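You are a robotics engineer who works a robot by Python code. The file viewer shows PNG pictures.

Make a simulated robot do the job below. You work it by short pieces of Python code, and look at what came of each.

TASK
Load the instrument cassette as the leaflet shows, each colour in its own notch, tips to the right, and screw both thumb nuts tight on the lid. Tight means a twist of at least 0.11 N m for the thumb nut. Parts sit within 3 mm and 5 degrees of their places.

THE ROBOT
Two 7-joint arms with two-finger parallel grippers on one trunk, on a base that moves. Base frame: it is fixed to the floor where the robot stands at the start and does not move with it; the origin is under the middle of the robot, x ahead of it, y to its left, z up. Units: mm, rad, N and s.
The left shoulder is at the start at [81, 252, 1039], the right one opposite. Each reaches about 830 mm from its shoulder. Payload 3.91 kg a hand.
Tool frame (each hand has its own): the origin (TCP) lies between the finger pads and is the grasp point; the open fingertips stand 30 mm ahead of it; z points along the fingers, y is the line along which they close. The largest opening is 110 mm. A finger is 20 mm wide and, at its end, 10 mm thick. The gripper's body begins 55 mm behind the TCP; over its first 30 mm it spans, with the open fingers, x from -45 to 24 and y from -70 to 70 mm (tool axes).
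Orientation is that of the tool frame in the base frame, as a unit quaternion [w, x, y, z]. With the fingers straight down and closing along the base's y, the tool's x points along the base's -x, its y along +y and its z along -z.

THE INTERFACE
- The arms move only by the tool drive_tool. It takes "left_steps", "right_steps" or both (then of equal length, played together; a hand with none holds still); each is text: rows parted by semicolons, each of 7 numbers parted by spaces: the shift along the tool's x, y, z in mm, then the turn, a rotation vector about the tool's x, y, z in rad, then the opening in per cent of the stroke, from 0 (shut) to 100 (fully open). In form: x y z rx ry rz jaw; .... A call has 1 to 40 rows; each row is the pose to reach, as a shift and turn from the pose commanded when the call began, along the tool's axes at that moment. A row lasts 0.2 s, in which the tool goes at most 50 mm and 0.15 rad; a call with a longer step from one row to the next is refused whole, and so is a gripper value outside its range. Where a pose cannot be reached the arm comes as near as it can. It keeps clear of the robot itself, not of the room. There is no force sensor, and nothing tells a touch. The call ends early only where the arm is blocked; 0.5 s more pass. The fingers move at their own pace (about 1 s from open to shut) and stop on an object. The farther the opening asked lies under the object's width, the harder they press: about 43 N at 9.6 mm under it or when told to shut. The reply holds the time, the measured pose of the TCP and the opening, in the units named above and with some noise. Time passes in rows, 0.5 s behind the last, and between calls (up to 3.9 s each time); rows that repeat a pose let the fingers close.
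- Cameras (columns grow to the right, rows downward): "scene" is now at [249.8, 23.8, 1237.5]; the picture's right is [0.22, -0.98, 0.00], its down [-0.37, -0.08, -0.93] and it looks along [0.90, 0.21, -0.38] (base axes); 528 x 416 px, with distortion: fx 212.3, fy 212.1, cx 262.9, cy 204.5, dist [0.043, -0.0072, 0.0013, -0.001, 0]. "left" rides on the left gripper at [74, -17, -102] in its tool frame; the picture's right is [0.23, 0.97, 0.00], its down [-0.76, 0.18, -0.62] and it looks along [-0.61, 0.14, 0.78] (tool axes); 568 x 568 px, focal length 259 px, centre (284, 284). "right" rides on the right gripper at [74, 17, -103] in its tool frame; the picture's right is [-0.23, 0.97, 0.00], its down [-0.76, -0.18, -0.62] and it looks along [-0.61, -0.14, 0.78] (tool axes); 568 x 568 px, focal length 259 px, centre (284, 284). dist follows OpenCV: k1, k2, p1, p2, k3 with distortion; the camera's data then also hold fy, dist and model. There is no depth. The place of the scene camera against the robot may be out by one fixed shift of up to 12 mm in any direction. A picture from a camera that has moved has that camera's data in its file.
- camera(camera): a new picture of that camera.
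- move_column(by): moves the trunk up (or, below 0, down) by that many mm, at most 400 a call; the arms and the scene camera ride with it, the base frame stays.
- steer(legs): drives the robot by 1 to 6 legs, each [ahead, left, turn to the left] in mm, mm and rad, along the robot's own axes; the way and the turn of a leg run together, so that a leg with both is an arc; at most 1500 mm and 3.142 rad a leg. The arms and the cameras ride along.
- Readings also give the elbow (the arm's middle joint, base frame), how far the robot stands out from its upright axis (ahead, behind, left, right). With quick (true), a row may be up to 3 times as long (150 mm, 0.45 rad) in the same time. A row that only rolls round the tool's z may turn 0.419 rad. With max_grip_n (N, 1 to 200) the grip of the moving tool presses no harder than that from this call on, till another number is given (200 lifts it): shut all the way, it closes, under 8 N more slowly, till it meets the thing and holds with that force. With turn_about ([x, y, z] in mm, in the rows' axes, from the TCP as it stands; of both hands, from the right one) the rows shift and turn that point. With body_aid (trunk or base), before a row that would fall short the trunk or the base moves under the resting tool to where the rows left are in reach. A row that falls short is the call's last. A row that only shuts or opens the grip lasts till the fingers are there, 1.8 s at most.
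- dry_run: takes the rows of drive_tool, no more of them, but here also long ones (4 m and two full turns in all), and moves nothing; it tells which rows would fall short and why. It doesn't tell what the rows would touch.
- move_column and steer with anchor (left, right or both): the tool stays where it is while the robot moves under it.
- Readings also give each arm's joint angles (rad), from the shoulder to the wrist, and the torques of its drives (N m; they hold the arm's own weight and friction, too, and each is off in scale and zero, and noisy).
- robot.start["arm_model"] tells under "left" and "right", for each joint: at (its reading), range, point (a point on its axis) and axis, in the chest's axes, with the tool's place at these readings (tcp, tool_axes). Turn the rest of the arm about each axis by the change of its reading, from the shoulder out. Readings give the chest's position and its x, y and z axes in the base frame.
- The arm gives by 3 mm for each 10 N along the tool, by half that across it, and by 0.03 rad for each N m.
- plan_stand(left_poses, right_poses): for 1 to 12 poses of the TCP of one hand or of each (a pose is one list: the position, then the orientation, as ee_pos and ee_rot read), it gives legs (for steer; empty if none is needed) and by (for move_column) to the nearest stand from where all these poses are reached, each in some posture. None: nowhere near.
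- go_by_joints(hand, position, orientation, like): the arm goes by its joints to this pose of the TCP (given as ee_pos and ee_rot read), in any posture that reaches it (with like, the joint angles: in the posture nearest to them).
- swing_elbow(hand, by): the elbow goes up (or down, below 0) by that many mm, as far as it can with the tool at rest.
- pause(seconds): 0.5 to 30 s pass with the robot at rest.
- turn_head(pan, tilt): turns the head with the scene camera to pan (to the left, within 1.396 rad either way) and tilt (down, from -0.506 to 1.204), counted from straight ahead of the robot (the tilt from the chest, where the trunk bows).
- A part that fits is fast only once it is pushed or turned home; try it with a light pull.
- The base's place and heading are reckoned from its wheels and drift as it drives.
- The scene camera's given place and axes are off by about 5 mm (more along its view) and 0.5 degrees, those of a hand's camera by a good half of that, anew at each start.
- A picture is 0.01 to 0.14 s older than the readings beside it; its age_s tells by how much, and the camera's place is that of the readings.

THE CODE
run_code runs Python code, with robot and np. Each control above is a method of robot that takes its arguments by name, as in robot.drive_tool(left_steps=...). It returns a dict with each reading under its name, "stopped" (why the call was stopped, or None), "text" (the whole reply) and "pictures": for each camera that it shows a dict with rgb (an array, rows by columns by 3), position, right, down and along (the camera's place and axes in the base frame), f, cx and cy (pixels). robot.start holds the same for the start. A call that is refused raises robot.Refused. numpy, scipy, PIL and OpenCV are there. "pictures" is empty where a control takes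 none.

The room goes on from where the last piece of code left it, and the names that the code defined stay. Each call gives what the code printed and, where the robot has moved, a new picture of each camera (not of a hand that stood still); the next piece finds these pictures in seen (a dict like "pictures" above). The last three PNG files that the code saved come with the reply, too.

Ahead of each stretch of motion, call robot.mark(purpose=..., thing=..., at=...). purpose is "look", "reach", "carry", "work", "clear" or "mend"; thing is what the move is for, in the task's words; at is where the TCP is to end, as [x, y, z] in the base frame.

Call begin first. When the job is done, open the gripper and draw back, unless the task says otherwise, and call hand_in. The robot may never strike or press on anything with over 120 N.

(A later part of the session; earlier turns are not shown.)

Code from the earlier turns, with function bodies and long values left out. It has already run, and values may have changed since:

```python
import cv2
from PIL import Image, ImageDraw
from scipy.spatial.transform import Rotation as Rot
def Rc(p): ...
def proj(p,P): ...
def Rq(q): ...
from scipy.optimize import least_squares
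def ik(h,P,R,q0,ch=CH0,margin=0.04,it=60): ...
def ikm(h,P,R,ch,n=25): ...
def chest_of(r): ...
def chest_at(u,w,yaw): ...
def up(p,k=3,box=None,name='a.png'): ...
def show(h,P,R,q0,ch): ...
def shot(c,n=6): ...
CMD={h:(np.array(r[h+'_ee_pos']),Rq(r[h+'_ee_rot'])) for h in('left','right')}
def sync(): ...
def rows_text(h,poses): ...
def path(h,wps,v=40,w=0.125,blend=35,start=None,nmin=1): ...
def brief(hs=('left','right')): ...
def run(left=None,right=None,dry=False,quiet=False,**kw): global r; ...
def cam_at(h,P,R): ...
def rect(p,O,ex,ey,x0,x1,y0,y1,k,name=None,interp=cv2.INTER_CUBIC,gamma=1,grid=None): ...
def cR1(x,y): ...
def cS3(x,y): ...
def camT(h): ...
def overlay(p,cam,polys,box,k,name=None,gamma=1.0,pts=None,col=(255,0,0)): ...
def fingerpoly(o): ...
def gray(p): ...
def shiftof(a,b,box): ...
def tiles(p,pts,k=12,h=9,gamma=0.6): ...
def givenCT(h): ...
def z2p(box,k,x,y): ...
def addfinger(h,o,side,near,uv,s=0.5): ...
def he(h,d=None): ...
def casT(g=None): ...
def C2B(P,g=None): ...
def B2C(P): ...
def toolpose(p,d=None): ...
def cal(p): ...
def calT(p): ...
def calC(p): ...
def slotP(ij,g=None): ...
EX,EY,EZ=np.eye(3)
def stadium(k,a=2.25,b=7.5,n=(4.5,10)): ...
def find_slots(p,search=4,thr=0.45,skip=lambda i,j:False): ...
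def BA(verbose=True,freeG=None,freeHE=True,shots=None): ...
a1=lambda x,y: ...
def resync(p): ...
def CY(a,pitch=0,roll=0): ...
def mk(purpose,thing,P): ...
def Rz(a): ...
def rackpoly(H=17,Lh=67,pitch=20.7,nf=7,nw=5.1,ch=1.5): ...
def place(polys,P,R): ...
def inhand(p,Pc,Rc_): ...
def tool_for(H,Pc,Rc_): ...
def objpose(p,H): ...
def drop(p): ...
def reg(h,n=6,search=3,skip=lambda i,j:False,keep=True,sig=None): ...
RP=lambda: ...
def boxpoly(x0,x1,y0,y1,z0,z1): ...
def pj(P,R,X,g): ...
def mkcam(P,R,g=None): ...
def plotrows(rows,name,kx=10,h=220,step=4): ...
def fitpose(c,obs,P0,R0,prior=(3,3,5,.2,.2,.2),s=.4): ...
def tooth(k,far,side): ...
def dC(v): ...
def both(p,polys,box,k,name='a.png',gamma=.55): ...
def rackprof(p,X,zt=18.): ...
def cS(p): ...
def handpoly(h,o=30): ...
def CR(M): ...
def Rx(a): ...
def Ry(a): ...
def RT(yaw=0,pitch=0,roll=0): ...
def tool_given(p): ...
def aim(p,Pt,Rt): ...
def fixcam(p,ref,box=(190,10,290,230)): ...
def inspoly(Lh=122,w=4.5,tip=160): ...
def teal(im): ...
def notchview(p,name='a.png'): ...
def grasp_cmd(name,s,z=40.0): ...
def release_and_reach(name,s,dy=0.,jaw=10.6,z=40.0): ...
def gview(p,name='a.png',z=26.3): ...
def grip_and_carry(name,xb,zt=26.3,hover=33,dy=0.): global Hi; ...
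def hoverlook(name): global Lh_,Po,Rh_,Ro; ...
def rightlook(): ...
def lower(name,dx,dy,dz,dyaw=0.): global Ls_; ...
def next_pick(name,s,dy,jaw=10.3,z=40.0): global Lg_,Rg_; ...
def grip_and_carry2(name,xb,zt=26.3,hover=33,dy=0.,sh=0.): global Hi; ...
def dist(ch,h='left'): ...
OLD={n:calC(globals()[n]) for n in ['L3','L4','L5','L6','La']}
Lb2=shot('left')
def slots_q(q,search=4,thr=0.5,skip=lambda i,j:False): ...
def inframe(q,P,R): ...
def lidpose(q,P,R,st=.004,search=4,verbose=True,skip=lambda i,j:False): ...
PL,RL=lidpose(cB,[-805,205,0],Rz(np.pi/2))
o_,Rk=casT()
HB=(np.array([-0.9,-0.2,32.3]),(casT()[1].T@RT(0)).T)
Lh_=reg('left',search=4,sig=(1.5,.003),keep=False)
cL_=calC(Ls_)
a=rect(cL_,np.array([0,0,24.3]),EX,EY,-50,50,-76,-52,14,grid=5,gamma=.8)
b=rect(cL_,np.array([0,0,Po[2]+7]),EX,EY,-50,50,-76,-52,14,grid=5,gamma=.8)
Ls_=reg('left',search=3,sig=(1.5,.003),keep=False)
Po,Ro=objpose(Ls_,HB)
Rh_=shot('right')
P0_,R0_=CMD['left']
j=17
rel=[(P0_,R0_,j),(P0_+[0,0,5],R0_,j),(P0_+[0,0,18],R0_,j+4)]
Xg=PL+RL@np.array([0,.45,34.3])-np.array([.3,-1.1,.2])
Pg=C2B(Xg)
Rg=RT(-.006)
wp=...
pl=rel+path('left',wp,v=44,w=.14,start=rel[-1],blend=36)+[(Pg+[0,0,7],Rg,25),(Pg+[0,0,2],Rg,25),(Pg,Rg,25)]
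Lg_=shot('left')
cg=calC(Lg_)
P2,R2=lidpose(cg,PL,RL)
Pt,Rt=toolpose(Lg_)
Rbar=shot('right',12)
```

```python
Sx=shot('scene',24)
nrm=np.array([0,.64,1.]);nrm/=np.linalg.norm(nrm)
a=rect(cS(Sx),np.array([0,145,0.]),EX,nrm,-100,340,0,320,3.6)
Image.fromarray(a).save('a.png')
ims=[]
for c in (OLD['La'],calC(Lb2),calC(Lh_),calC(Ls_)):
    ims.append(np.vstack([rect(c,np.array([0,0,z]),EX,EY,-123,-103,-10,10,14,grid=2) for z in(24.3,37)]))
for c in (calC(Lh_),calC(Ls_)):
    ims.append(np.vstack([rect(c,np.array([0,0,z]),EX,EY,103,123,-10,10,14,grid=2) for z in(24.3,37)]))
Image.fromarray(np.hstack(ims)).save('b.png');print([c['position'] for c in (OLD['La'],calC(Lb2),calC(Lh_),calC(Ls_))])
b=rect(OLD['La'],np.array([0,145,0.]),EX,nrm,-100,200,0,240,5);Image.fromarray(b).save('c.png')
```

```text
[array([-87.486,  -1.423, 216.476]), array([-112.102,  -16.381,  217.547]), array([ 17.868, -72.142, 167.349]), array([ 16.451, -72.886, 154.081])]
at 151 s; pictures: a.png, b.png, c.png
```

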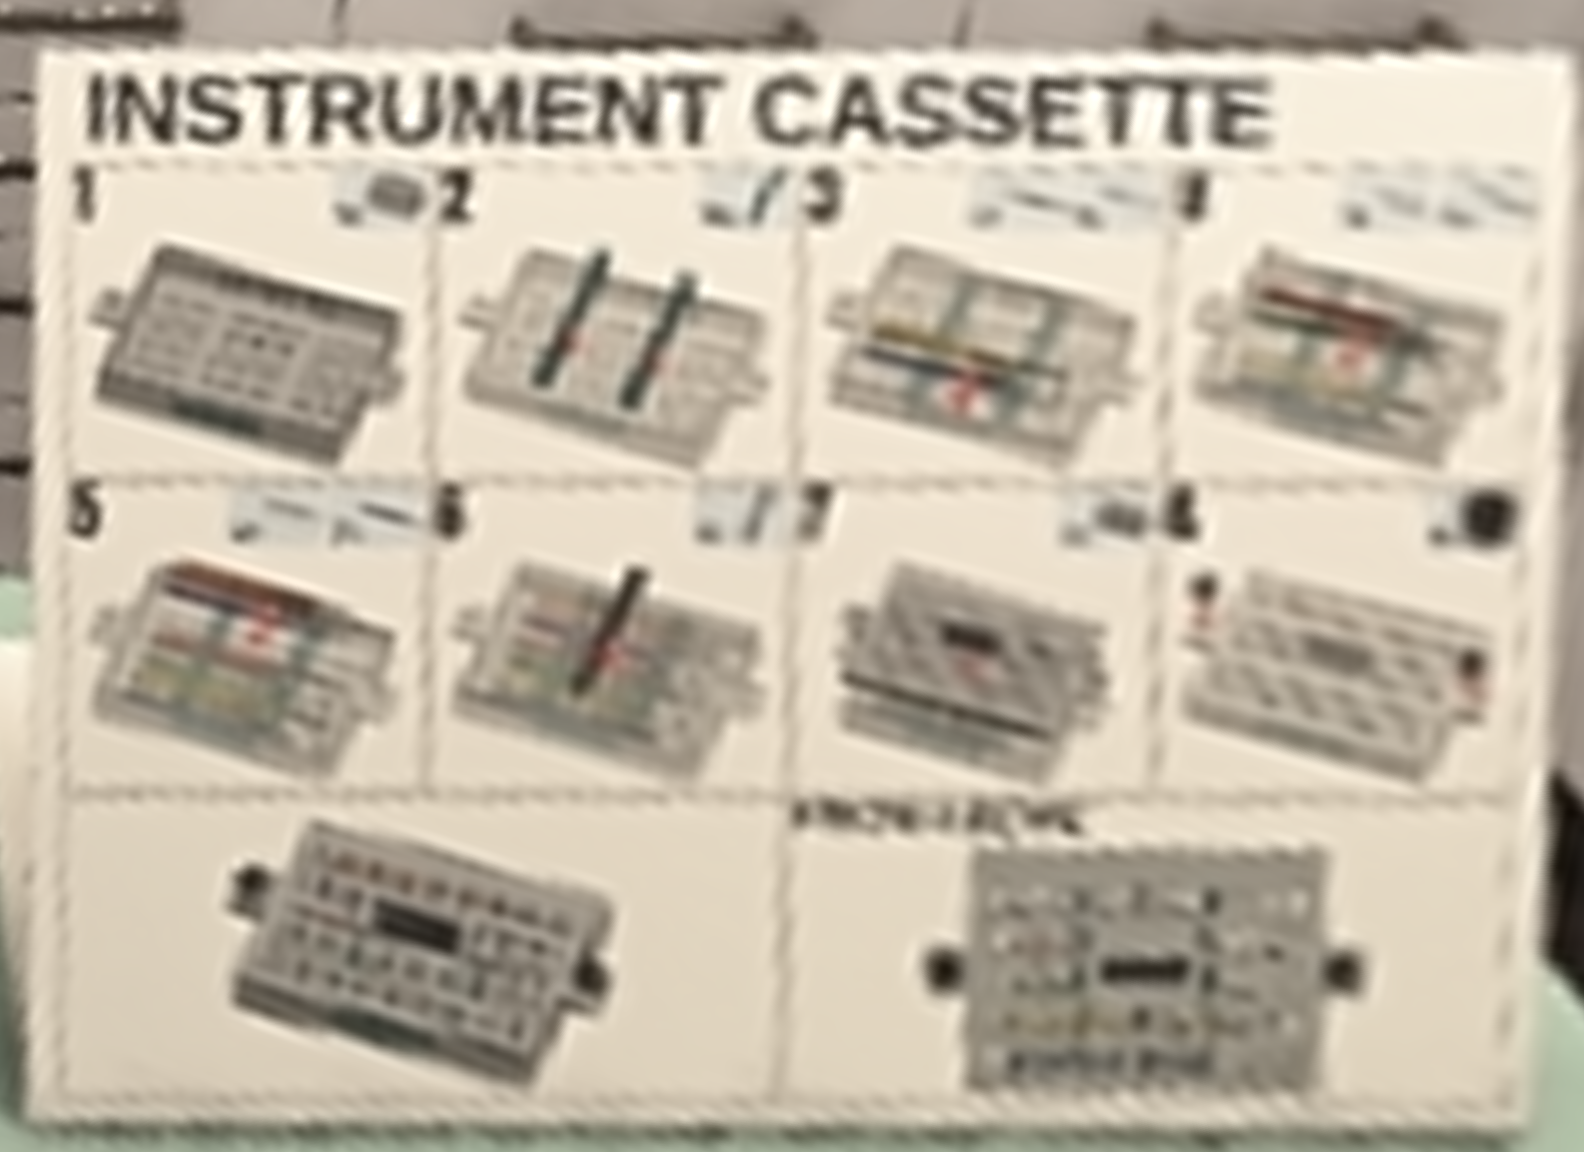

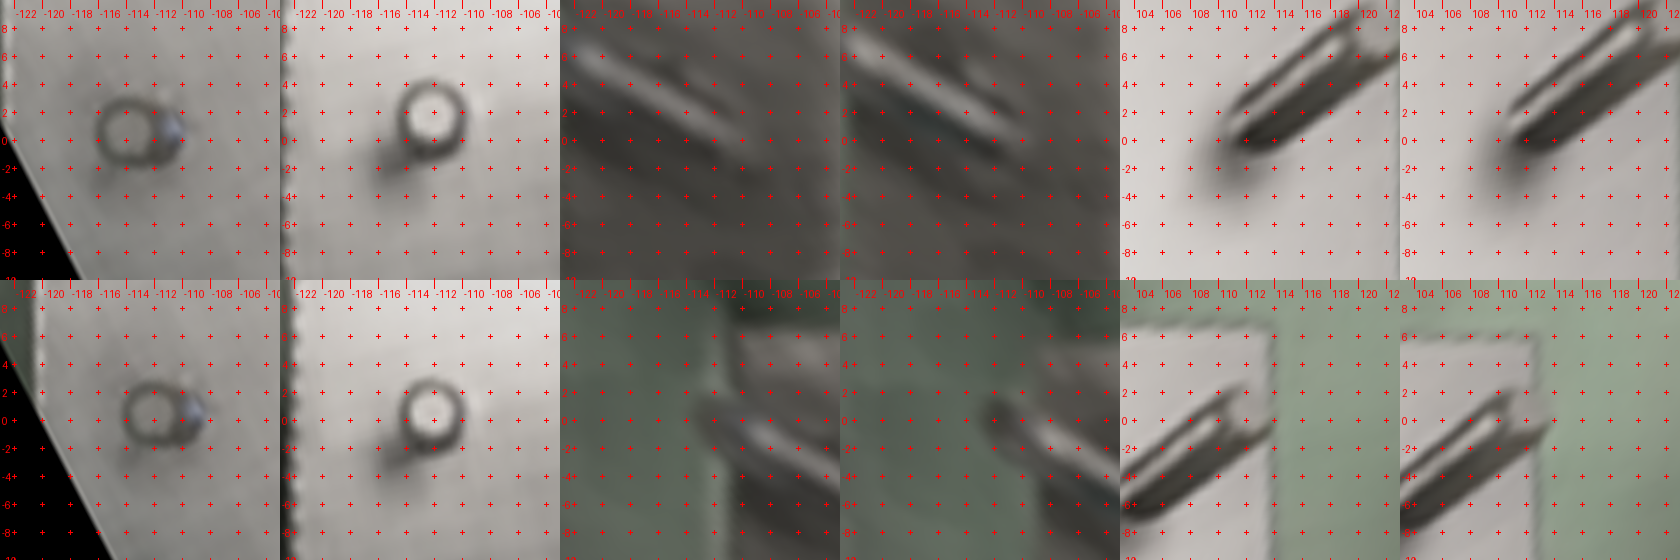

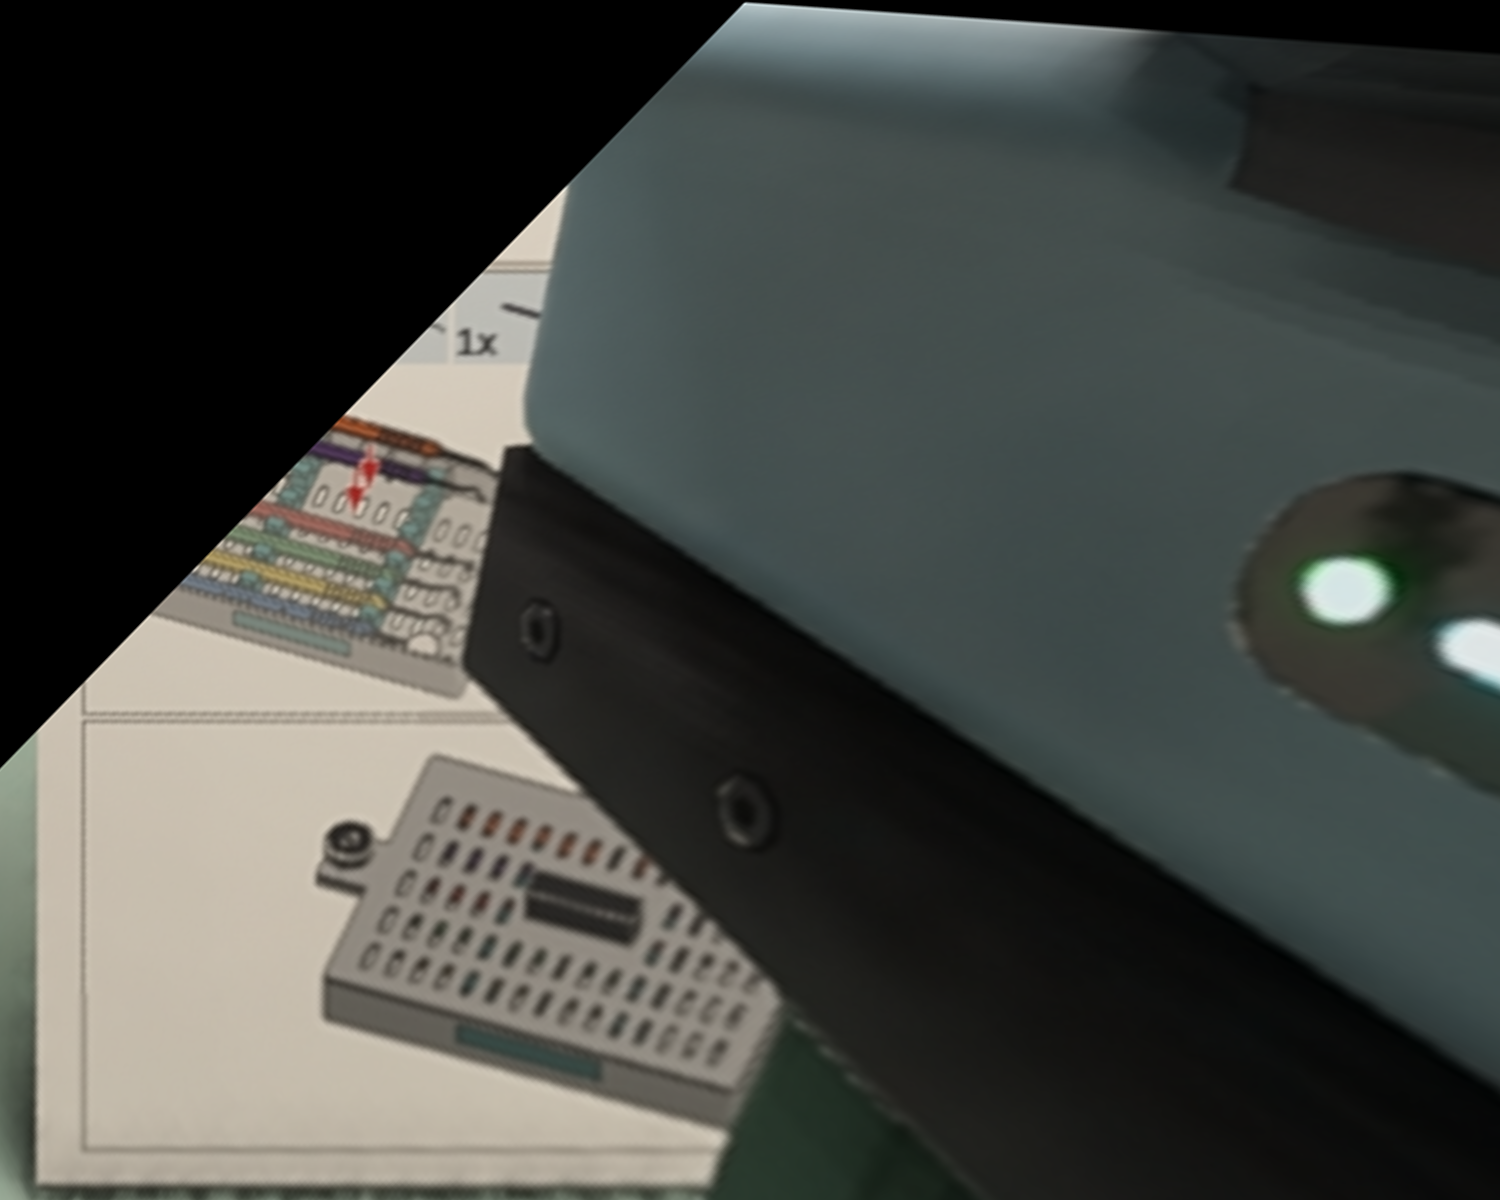

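```python
P0_,R0_=CMD['left'];P1=P0_+Rk@(RL@np.array([-0.8,-0.9,0.5]))
mk('reach','lid',P1);run(left=[(P1,R0_,19),(P1,R0_,0)],max_grip_n=28)
Lg2=shot('left');PT,RT_=toolpose(Lg2)
def lid_in_hand(p,H0):
    P,R=lidpose(calT(p),H0[0],H0[1],st=.02);return P,R
H0=(RL.T@np.zeros(3)+np.array([1.0,-0.8,33.5]),(Rk.T@RT(-np.pi/2)).T)
HL=lid_in_hand(Lg2,H0);print(HL[0],Rot.from_matrix(H0[1].T@HL[1]).as_rotvec())
```

```text
NOTE ["left joints allow a turn about the tool's z of: [2.793, -2.967]"]
left t 152.4 P [668.5 702.3 914.7] dev [ 0.655 -0.567 -0.996] rot dev [0.002 0.    0.005] open 13.8 
   q [1.445, 1.698, -1.737, 1.234, 1.799, -1.105, -0.08] tq [3.48, 7.57, 6.85, -1.71, -0.14, -0.07, 0.0] elbow [405.0, 609.9, 1235.5]
37 slots rms px 0.06 P [-0.104 -0.544 34.005] drot [3.489 3.171 3.384] sd [0.023 0.032 0.088 2.3   1.754 0.49 ]
[-0.104 -0.544 34.005] [-0.003  0.003 -0.003]
at 152 s; pictures: scene, left
```

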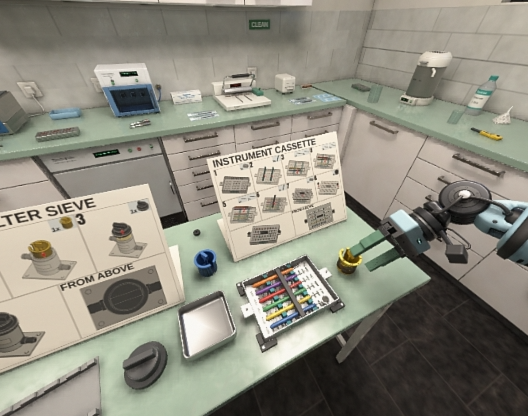

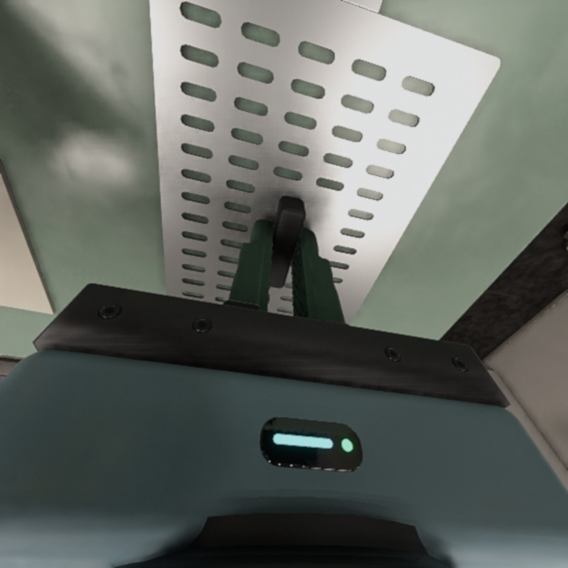

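```python
OFF=np.array([1.2,-0.3,-0.2])
Pp,Rp=tool_for(HL,[0,0,44.5],np.eye(3));Pp=Pp-dC(OFF);print(B2C(Pp),Rot.from_matrix(Rp@RT(-np.pi/2).T).as_rotvec())
P0_,R0_=CMD['left'];st=(P0_+[0,0,4],R0_,0)
wp=[(P0_+dC([0,-3,75]),R0_,0),(C2B([-803,135,168]),RT(-.55),0),(C2B([-765,82,180]),RT(-1.25),0),(C2B([-650,76,180]),RT(-1.57),0),(C2B([-450,77,176]),RT(-1.57),0),(C2B([-250,48,158]),RT(-1.57),0),(Pp+dC([-50,6,42]),Rp,0),(Pp+[0,0,20],Rp,0),(Pp+[0,0,4],Rp,0)]
pl=[st]+path('left',wp,v=38,w=.13,start=st,blend=34)+[(Pp+[0,0,1],Rp,0),(Pp,Rp,0)]
print(len(pl),robot.dry_run(left_steps=rows_text('left',pl))['text'])
edge=np.array([(x,y,-1.5) for x in np.linspace(-100,100,21) for y in np.linspace(-70,70,15)]+[(s*124,y,-1.5) for s in(-1,1) for y in(-14,14)])
for P,R,j in pl:
    X=np.array([B2C(P+R@(HL[0]+HL[1]@e)) for e in edge])
    dl=np.maximum.reduce([-660-X[:,0],X[:,0]+238,(107+.62*X[:,2]-X[:,1])*.85]).min()
    dh=np.maximum(np.hypot(X[:,0]+703,X[:,1]-11)-36,X[:,2]-107).min();ds=np.maximum(np.hypot(X[:,0]+162,X[:,1]-167)-30,X[:,2]-66).min()
    print(B2C(P).round(),round(dl),round(dh),round(ds),end=' | ')
```

```text
[-1.413  0.724 78.706] [-0.003 -0.004  0.003]
38 every row is in reach
[-805.  205.   38.] 73 62 542 | [-805.  204.   48.] 73 62 542 | [-805.  203.   78.] 73 61 542 | [-804.  197.  108.] 69 54 543 | [-804.  183.  125.] 59 42 536 | [-804.  168.  139.] 48 38 521 | [-803.  153.  153.] 39 42 509 | [-802.  138.  164.] 30 43 499 | [-797.  127.  170.] 24 39 488 | [-790.  117.  172.] 30 30 478 | [-783.  107.  174.] 18 32 472 | [-776.   98.  176.] 19 34 469 | [-769.   88.  179.] 32 36 459 | [-749.   82.  180.] 17 37 438 | [-715.   79.  180.] 26 37 405 | [-678.   77.  180.] 36 37 368 | [-640.   76.  180.] 42 37 333 | [-603.   76.  179.] 43 37 297 | [-567.   76.  178.] 42 36 261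 | [-530.   77.  178.] 42 36 226 | [-493.   77.  177.] 41 64 191 | [-456.   76.  176.] 41 97 157 | [-419.   73.  173.] 43 131 126 | [-382.   67.  170.] 45 165 94 | [-346.   62.  167.] 48 200 65 | [-309.   57.  163.] 51 236 61 | [-273.   51.  160.] 54 272 58 | [-236.   45.  155.] 57 307 53 | [-201.   38.  149.] 59 343 47 | [-165.   30.  142.] 62 378 40 | [-130.   23.  135.] 65 413 44 | [-94.  16. 129.] 68 449 52 | [-59.   9. 121.] 79 484 59 | [-25.   4. 108.] 113 518 71 | [-5.  1. 91.] 110 539 82 | [-1.  1. 83.] 113 542 84 | [-1.  1. 80.] 113 542 84 | [-1.  1. 79.] 113 542 84 |
at 152 s; pictures: scene
```

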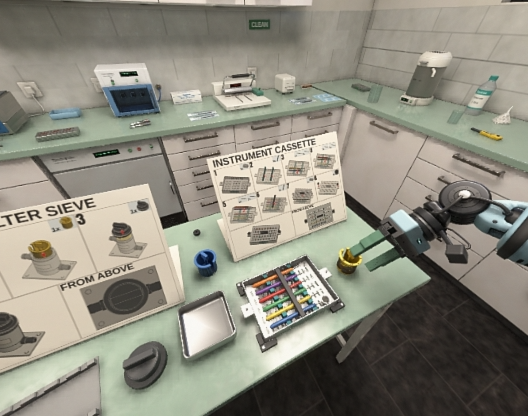

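```python
wp=[(P0_+dC([-2,-3,75]),R0_,0),(C2B([-818,130,168]),RT(-.55),0),(C2B([-795,66,184]),RT(-1.3),0),(C2B([-680,68,184]),RT(-1.57),0),(C2B([-450,74,178]),RT(-1.57),0),(C2B([-250,46,158]),RT(-1.57),0),(Pp+dC([-50,6,42]),Rp,0),(Pp+[0,0,20],Rp,0),(Pp+[0,0,4],Rp,0)]
pl=[st]+path('left',wp,v=40,w=.135,start=st,blend=34)+[(Pp+[0,0,1],Rp,0),(Pp,Rp,0)]
m=[]
for P,R,j in pl:
    X=np.array([B2C(P+R@(HL[0]+HL[1]@e)) for e in edge])
    m.append([np.maximum.reduce([-660-X[:,0],X[:,0]+238,(107+.62*X[:,2]-X[:,1])*.85]).min(),np.maximum(np.hypot(X[:,0]+703,X[:,1]-11)-36,X[:,2]-107).min()])
m=np.min(m,0);t=robot.dry_run(left_steps=rows_text('left',pl))['text'];print(len(pl),m,t)
if m.min()>28 and 'every row' in t:
    mk('carry','lid over the studs',Pp);run(left=pl)
    Lh_=shot('left');HL1=lid_in_hand(Lh_,HL);print(HL1[0],Rot.from_matrix(H0[1].T@HL1[1]).as_rotvec());print(objpose(Lh_,HL1)[0],Rot.from_matrix(objpose(Lh_,HL1)[1]).as_rotvec())
    Rh_=shot('right',12);up(Rh_,5,(190,30,400,300),'b.png');up(Lh_,2.5,(0,0,568,400),'a.png')
```

```text
37 [36.94  33.156] every row is in reach
NOTE ["left joints allow a turn about the tool's z of: [3.316, -2.793]"]
left t 160.1 P [ 594.7 -122.7  959.5] dev [ 2.393 -0.422 -0.661] rot dev [-0.006  0.     0.001] open 13.8 
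   q [1.532, 0.061, -1.531, 1.571, 1.3, -1.588, 0.379] tq [16.36, -1.77, 8.75, 2.48, -0.16, -0.02, 0.01] elbow [628.3, 183.6, 1152.4]
37 slots rms px 0.09 P [-0.077 -0.558 34.036] drot [ 1.864 -0.975 -0.408] sd [0.024 0.032 0.081 2.217 1.601 0.484]
[-0.077 -0.558 34.036] [-0.005  0.002 -0.003]
[-0.765  1.382 44.033] [-0.004 -0.006  0.   ]
at 160 s; pictures: scene, left, b.png, a.png
```

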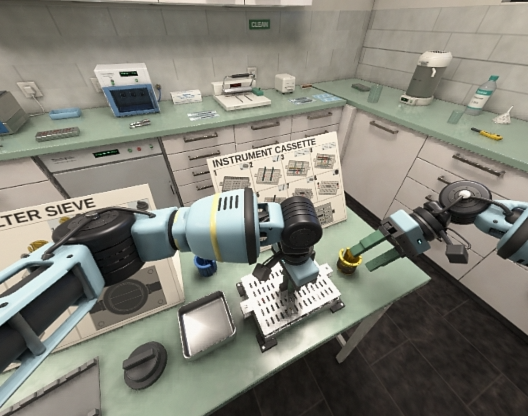

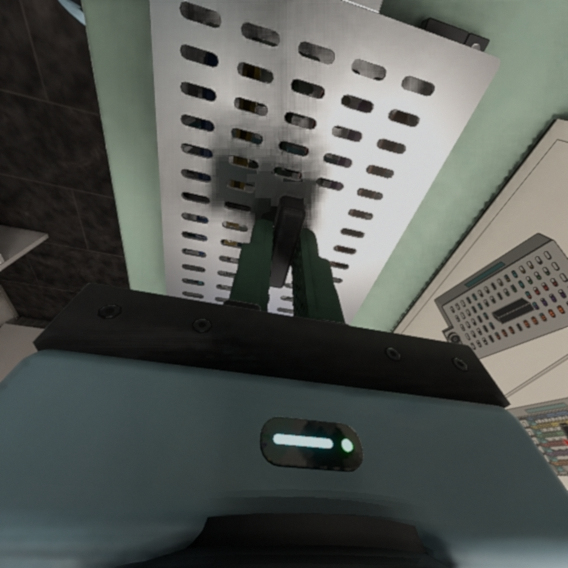

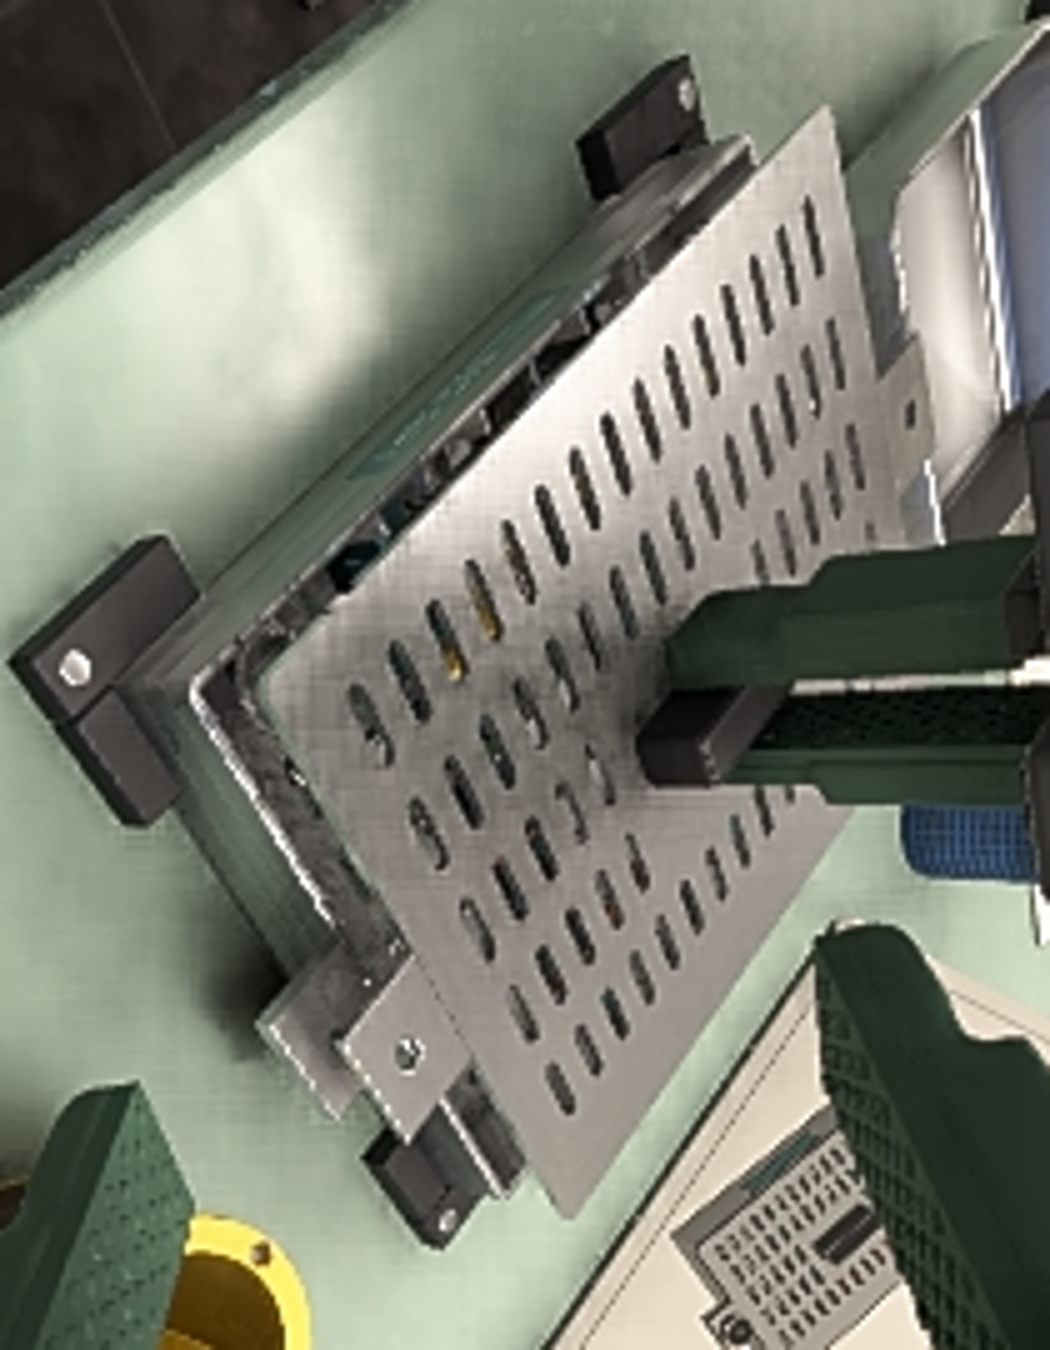

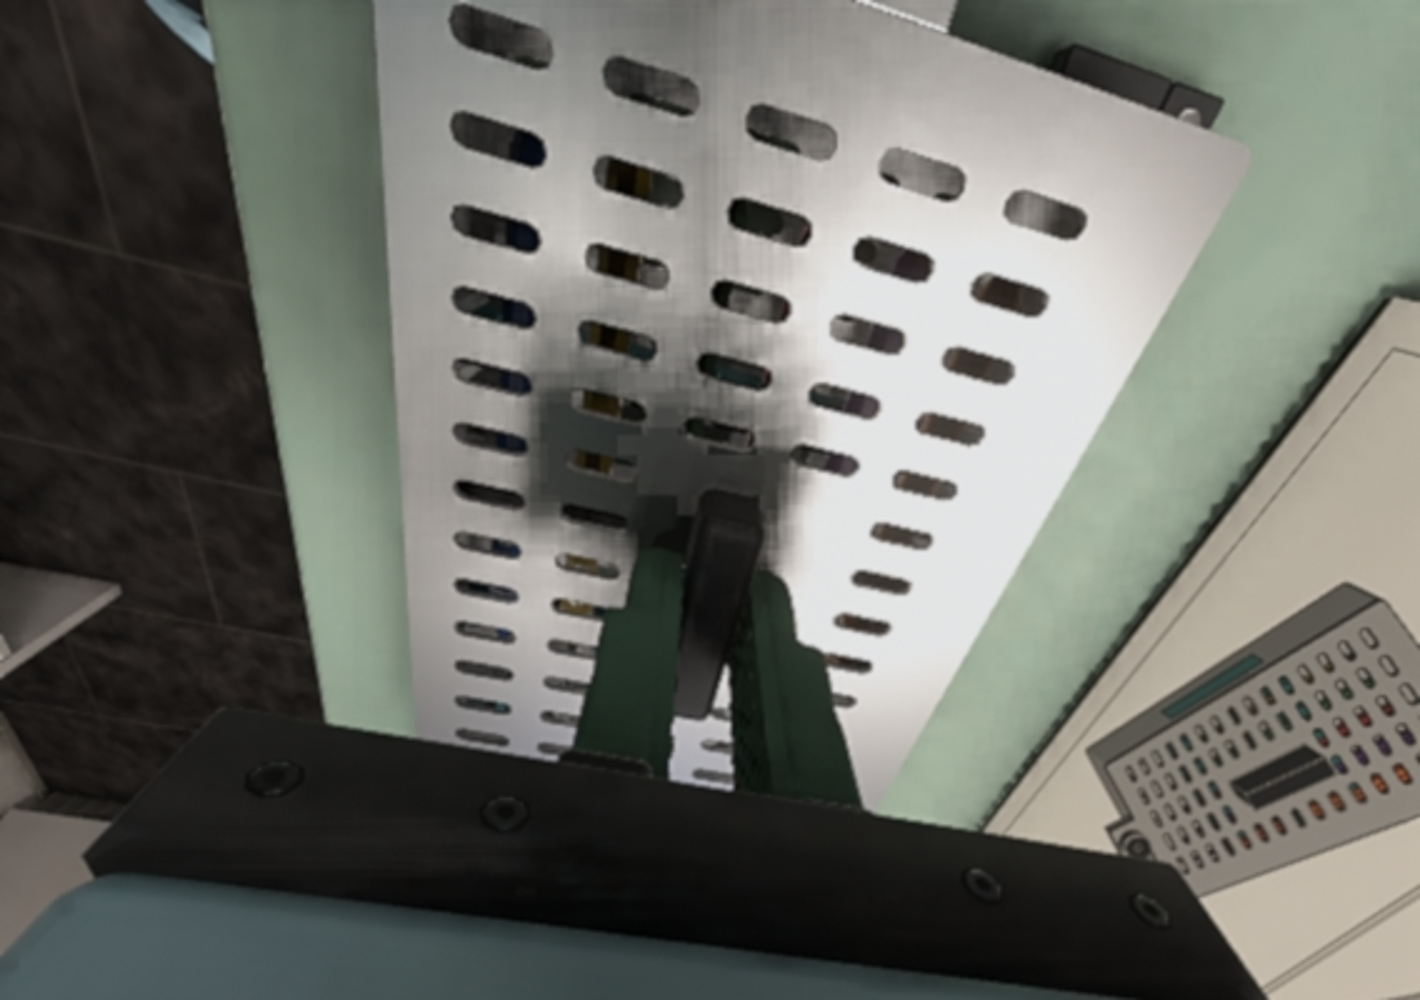

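```python
from scipy.ndimage import map_coordinates
Llid=Lh_;Rlid=Rh_
def ridge_pts(p,q,segs,n=30,half=3.0,mode='ridge'):
    g=gray(p).astype(np.float32);out=[]
    for A,B in segs:
        A=np.array(A,float);B=np.array(B,float)
        for s in np.linspace(0,1,n):
            X=A+(B-A)*s;uv=proj(q,[X,X+(B-A)*.01]);t=uv[1]-uv[0];t/=np.linalg.norm(t);nv=np.array([-t[1],t[0]])
            d=np.arange(-half,half+.01,.1);pr=np.mean([map_coordinates(g,[(uv[0][1]+d*nv[1]+a*t[1]),(uv[0][0]+d*nv[0]+a*t[0])],order=3,prefilter=False) for a in np.linspace(-2.5,2.5,11)],0)
            i=pr.argmax()
            if 4<i<len(d)-5 and pr[i]-max(pr[max(0,i-15)],pr[min(len(d)-1,i+15)])>12:out.append((X,uv[0]+d[i]*nv,nv))
    return out
def movecam(q,x):
    c=dict(q);c.update(mkcam(q['position']+x[:3],Rot.from_rotvec(x[3:]).as_matrix()@Rc(q)));return c
hx,hy,yc,zr=98.3,68.3,0.45,24.3
RIM=[((-92,yc-hy,zr),(92,yc-hy,zr)),((-92,yc+hy,zr),(92,yc+hy,zr)),((hx,-62,zr),(hx,62,zr)),((-hx,-62,zr),(-hx,62,zr))]
def fitrim(p,q0,sig=(2,.005),verbose=True):
    q=q0
    for half in(4,2.5,2.5):
        o=ridge_pts(p,q,RIM,half=half);X=np.array([a[0] for a in o]);uv=np.array([a[1] for a in o]);nv=np.array([a[2] for a in o])
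        def f(x):
            e=((proj(movecam(q0,x),X)-uv)*nv).sum(1)/.3;return np.r_[np.sign(e)*np.sqrt(2*(np.sqrt(1+e*e)-1))*.5,x[:3]/sig[0],x[3:]/sig[1]]
        s=least_squares(f,np.zeros(6),x_scale=[1,1,1,.01,.01,.01]);q=movecam(q0,s.x)
    if verbose:print(len(o),'rim pts rms',np.std(((proj(q,X)-uv)*nv).sum(1)).round(2),s.x[:3],s.x[3:]*1e3)
    return q
Rbar.pop('d',None);CR=fitrim(Rbar,calC(Rbar))
studs=[[(s*112.3,.45,24.3),(s*112.3,.45,37)] for s in(-1,1)]
tabs=[[(s*99.3,14.3,24.3),(s*123.2,14.3,24.3),(s*123.2,-13.4,24.3),(s*99.3,-13.4,24.3)] for s in(-1,1)]
circ=lambda c,r_,z:[(c[0]+r_*np.cos(a),c[1]+r_*np.sin(a),z) for a in np.linspace(0,2*np.pi,25)]
overlay(Rbar,CR,RIM+tabs+[circ((s*112.3,.45),2.45,z) for s in(-1,1) for z in(24.3,37)],(230,45,380,280),6,'a.png')
# shift between the two right pictures on static parts
def sameview(pref,cref,p,polys):
    m=np.zeros((568,568),np.uint8)
    for poly in polys:cv2.fillPoly(m,[np.round(proj(cref,poly)).astype(np.int32)],255)
    hp=lambda g:(np.log(g+20)-cv2.GaussianBlur(np.log(g+20),(0,0),3)).astype(np.float32)
    w=np.eye(2,3,dtype=np.float32);cc,w=cv2.findTransformECC(hp(gray(p)),hp(gray(pref)),w,cv2.MOTION_EUCLIDEAN,(3,100,1e-6),m,3)
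    q=dict(cref);q['f32']=cv2.warpAffine(p['f32'],w,(568,568),flags=cv2.INTER_CUBIC);q['rgb']=np.clip(q['f32'],0,255).astype(np.uint8)
    print('view shift',(w@[280,150,1]-[280,150]).round(2),'cc',round(cc,2));return q
STAT=[[(70,-90,3),(120,-90,3),(120,-42,3),(105,-42,3),(105,-72,3),(70,-72,3)],[(-120,-90,3),(-72,-90,3),(-72,-72,3),(-120,-72,3)],[(106,44,3),(120,44,3),(120,88,3),(110,88,3)],[(-200,-135,-1),(200,-135,-1),(200,-115,-1),(-200,-115,-1)]]
cR=sameview(Rbar,CR,Rlid,STAT)
Pr,Rr_=lidpose(cR,[0,1,44],np.eye(3),st=.01)
overlay(cR,cR,STAT+[np.array(circ((s*112.4,.45),3.1,0))@Rr_.T+Pr for s in(-1,1)],(180,30,400,300),5,'b.png')
```

```text
87 rim pts rms 0.13 [-0.722 -0.198 -0.461] [-1.199 -0.223  2.675]
view shift [0.11 0.08] cc 0.97
46 slots rms px 0.07 P [-0.438  0.661 43.741] drot [-2.272 -8.452  3.061] sd [0.242 0.143 0.202 1.94  1.383 1.001]
at 160 s; pictures: a.png, b.png
```

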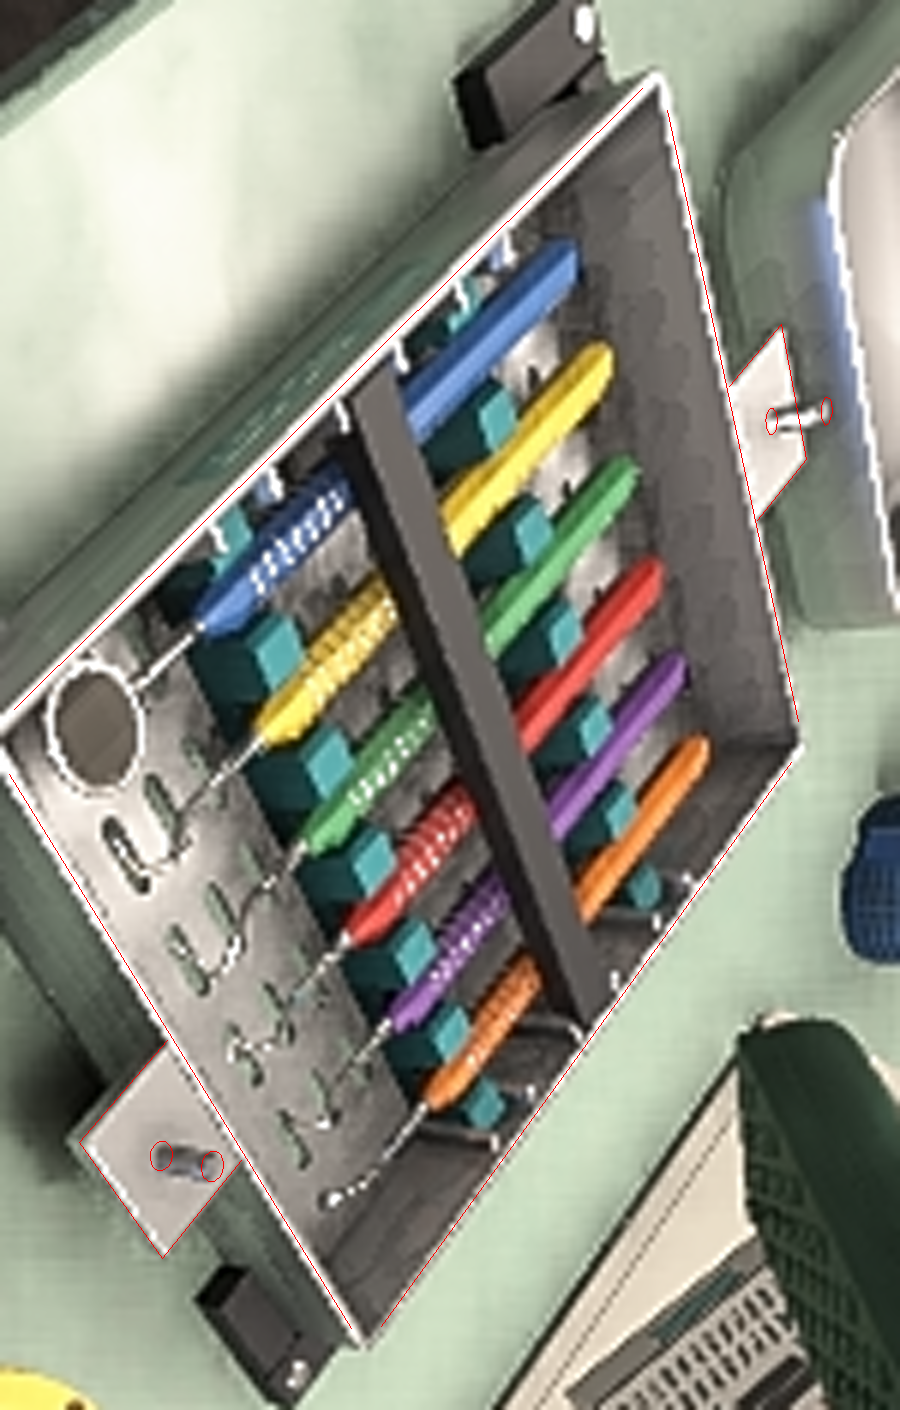

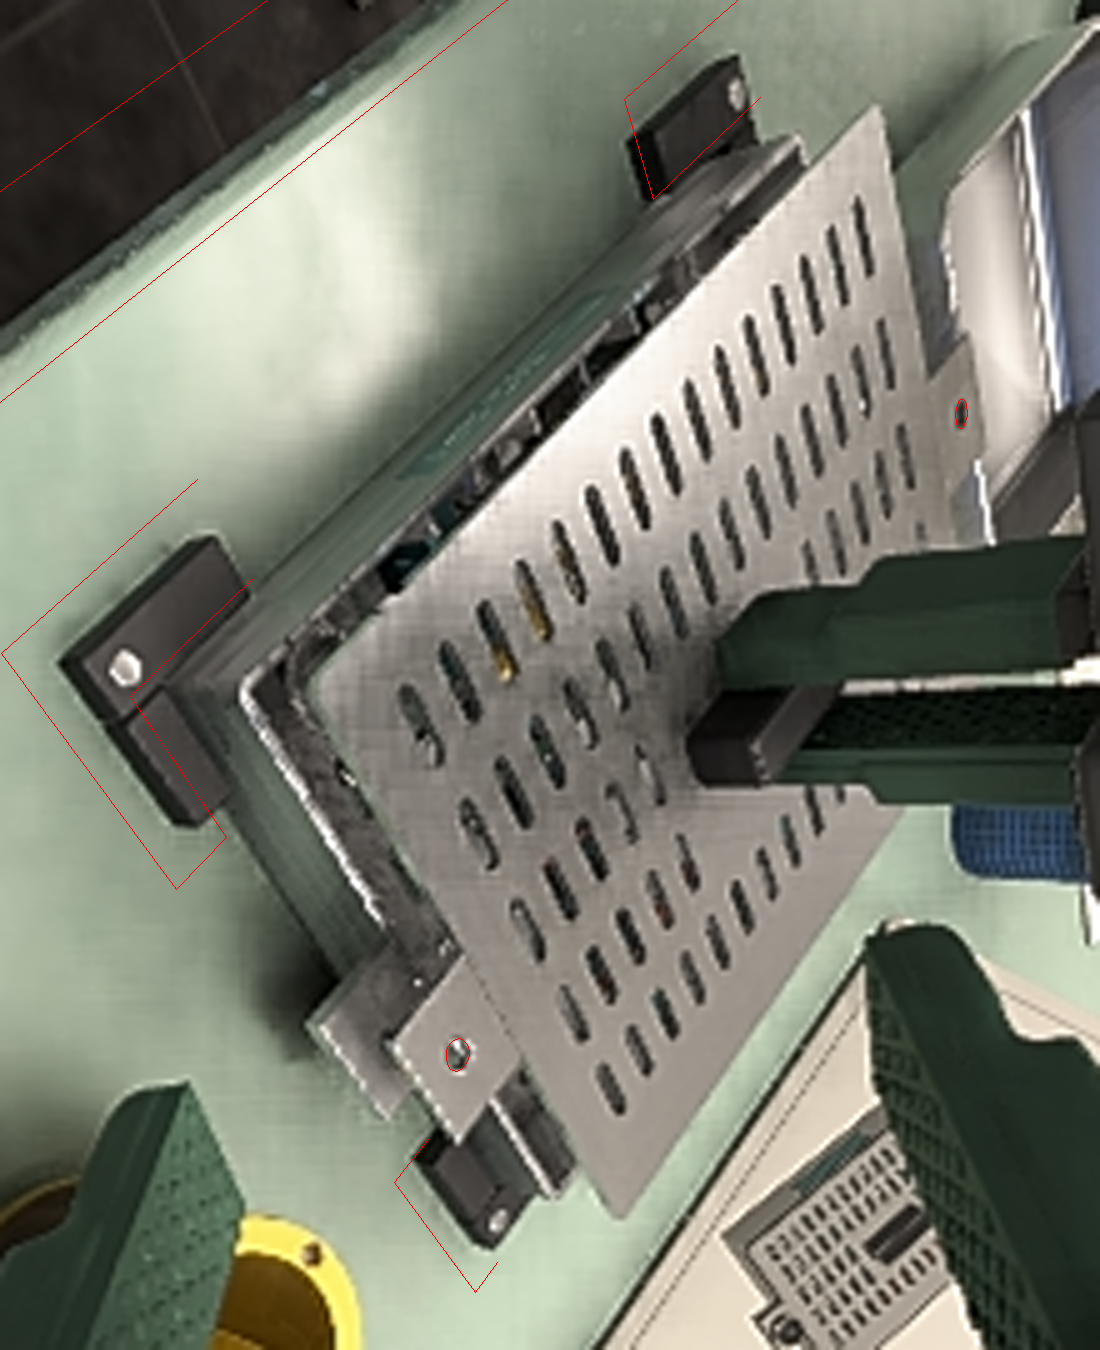

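```python
def lidlook(P0):
    global Rh_,cR,Pr,Rr_,Lh_
    Rh_=shot('right',8);cR=sameview(Rbar,CR,Rh_,STAT);Pr,Rr_=lidpose(cR,P0,np.eye(3),st=.01)
    print('holes',[(Pr+Rr_@[s*112.4,.45,0]-[s*112.3,.45,0]).round(2) for s in(-1,1)])
    Lh_=shot('left');H=lid_in_hand(Lh_,HL1);print('kin',objpose(Lh_,H)[0],Rot.from_matrix(objpose(Lh_,H)[1]).as_rotvec())
    up(Rh_,5,(190,30,400,300),'b.png')
P0_,R0_=CMD['left'];R1_=Rot.from_rotvec(Rk@[.002,.005,-.002]).as_matrix()@R0_
pl=[(P0_+dC([.35,-.1,-2.2]),R1_,0),(P0_+dC([.35,-.1,-3.6]),R1_,0)]
mk('carry','lid over the studs',pl[-1][0]);run(left=pl);lidlook([0,0,40.2])
```

```text
NOTE ["left joints allow a turn about the tool's z of: [3.316, -2.793]"]
left t 160.7 P [ 593.2 -121.8  955.9] dev [ 0.937  0.839 -0.661] rot dev [ 0.001 -0.    -0.   ] open 13.8 
   q [1.527, 0.054, -1.538, 1.56, 1.297, -1.588, 0.375] tq [16.45, -2.28, 8.92, 2.84, -0.19, -0.03, 0.0] elbow [632.4, 183.5, 1147.7]
view shift [ 0.03 -0.02] cc 0.98
46 slots rms px 0.07 P [-0.34   0.62  39.858] drot [ 1.568 -0.882  2.651] sd [0.244 0.144 0.207 1.991 1.43  1.005]
holes [array([-0.44,  0.32, 39.76]), array([-0.24,  0.92, 39.96])]
37 slots rms px 0.14 P [-0.078 -0.565 34.007] drot [-0.007 -0.311  0.121] sd [0.024 0.032 0.081 2.22  1.603 0.484]
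kin [-1.13   1.32  39.799] [-0.     0.003 -0.   ]
at 161 s; pictures: scene, left, b.png
```

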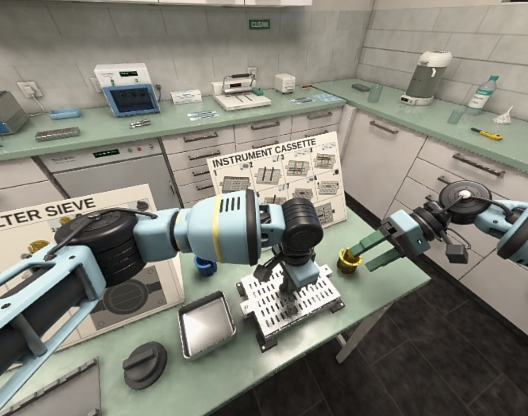

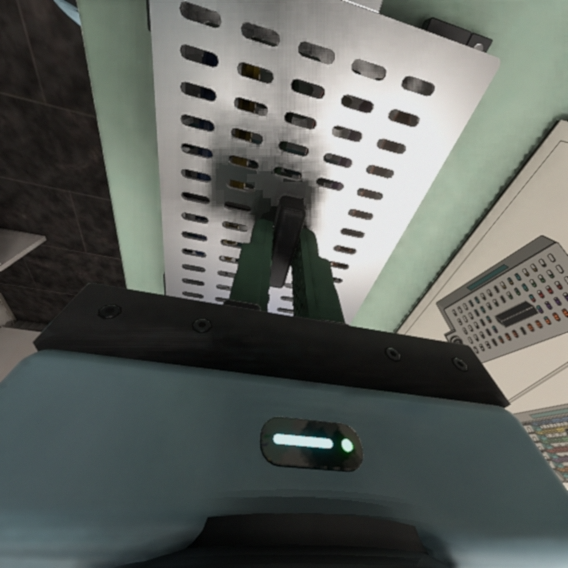

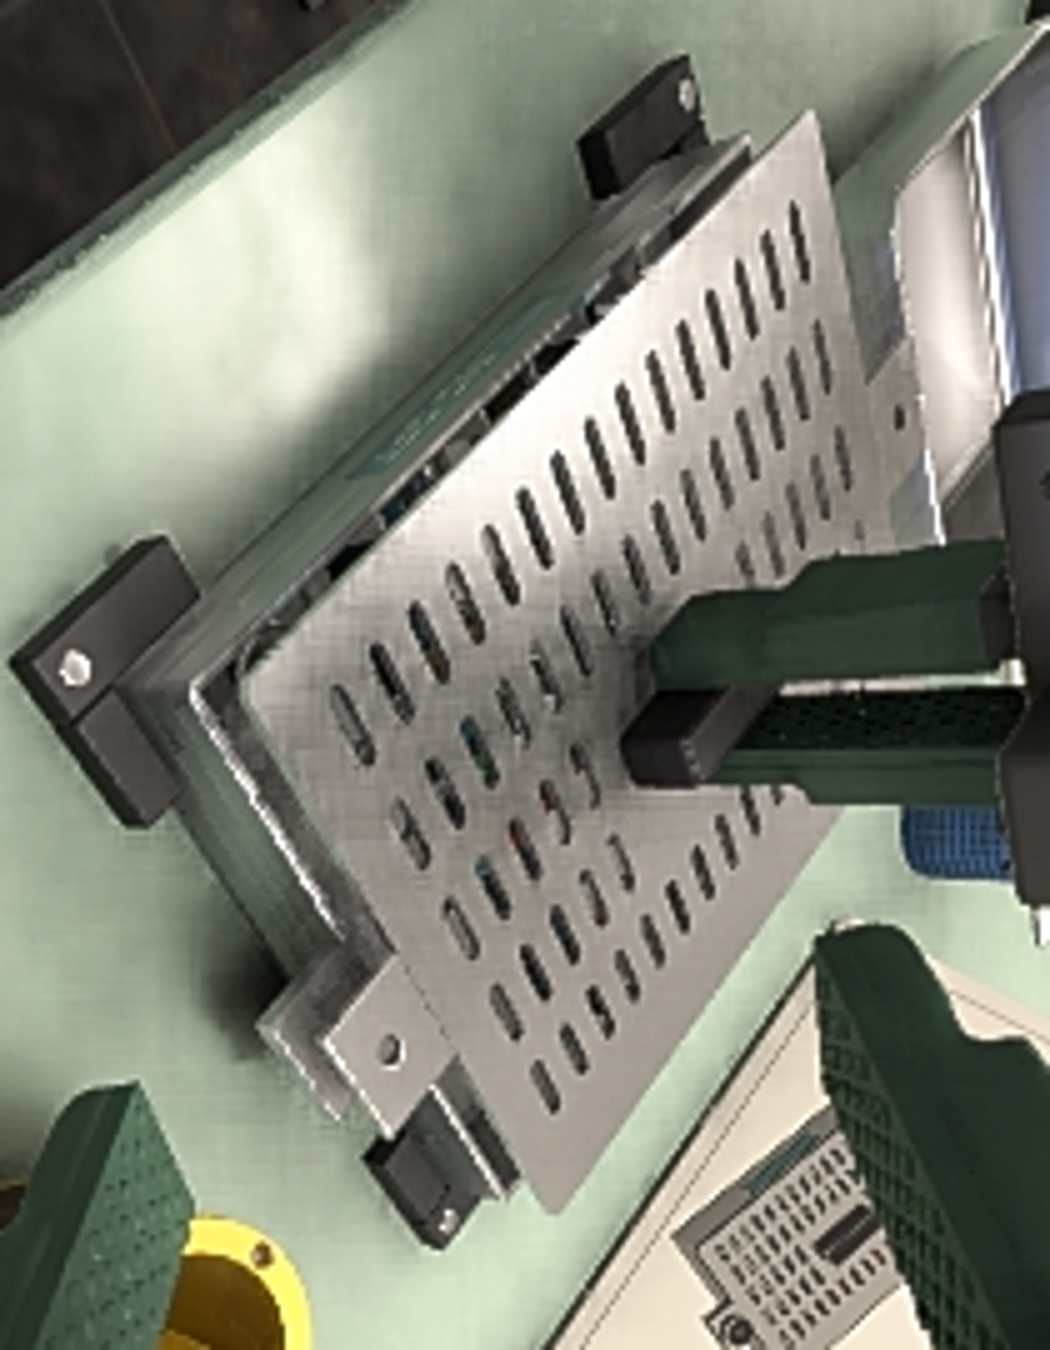

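```python
P0_,R0_=CMD['left'];R1_=Rz(-.002)@R0_
pl=[(P0_+dC([.45,-.6,-dz]),R1_,0) for dz in(.5,1.8,3.4,5.2)]
mk('carry','lid over the studs',pl[-1][0]);run(left=pl);lidlook([0,0,34.7])
```

```text
NOTE ["left joints allow a turn about the tool's z of: [3.316, -2.793]"]
left t 161.8 P [ 592.6 -123.6  951.5] dev [ 0.859 -0.423  0.139] rot dev [ 0.001 -0.     0.002] open 13.8 
   q [1.536, 0.049, -1.557, 1.552, 1.304, -1.571, 0.379] tq [16.18, -2.09, 9.04, 2.69, -0.21, 0.01, 0.07] elbow [630.3, 181.6, 1148.3]
view shift [ 0.15 -0.03] cc 0.97
46 slots rms px 0.08 P [ 1.185 -0.188 35.448] drot [1.686 0.002 2.972] sd [0.245 0.145 0.215 2.034 1.477 1.018]
holes [array([ 1.08, -0.52, 35.45]), array([ 1.28,  0.15, 35.45])]
37 slots rms px 0.14 P [-0.073 -0.553 34.007] drot [-0.021 -0.304 -0.014] sd [0.024 0.033 0.081 2.216 1.604 0.484]
kin [ 0.417  0.527 35.849] [0.    0.004 0.   ]
at 162 s; pictures: scene, left, b.png
```

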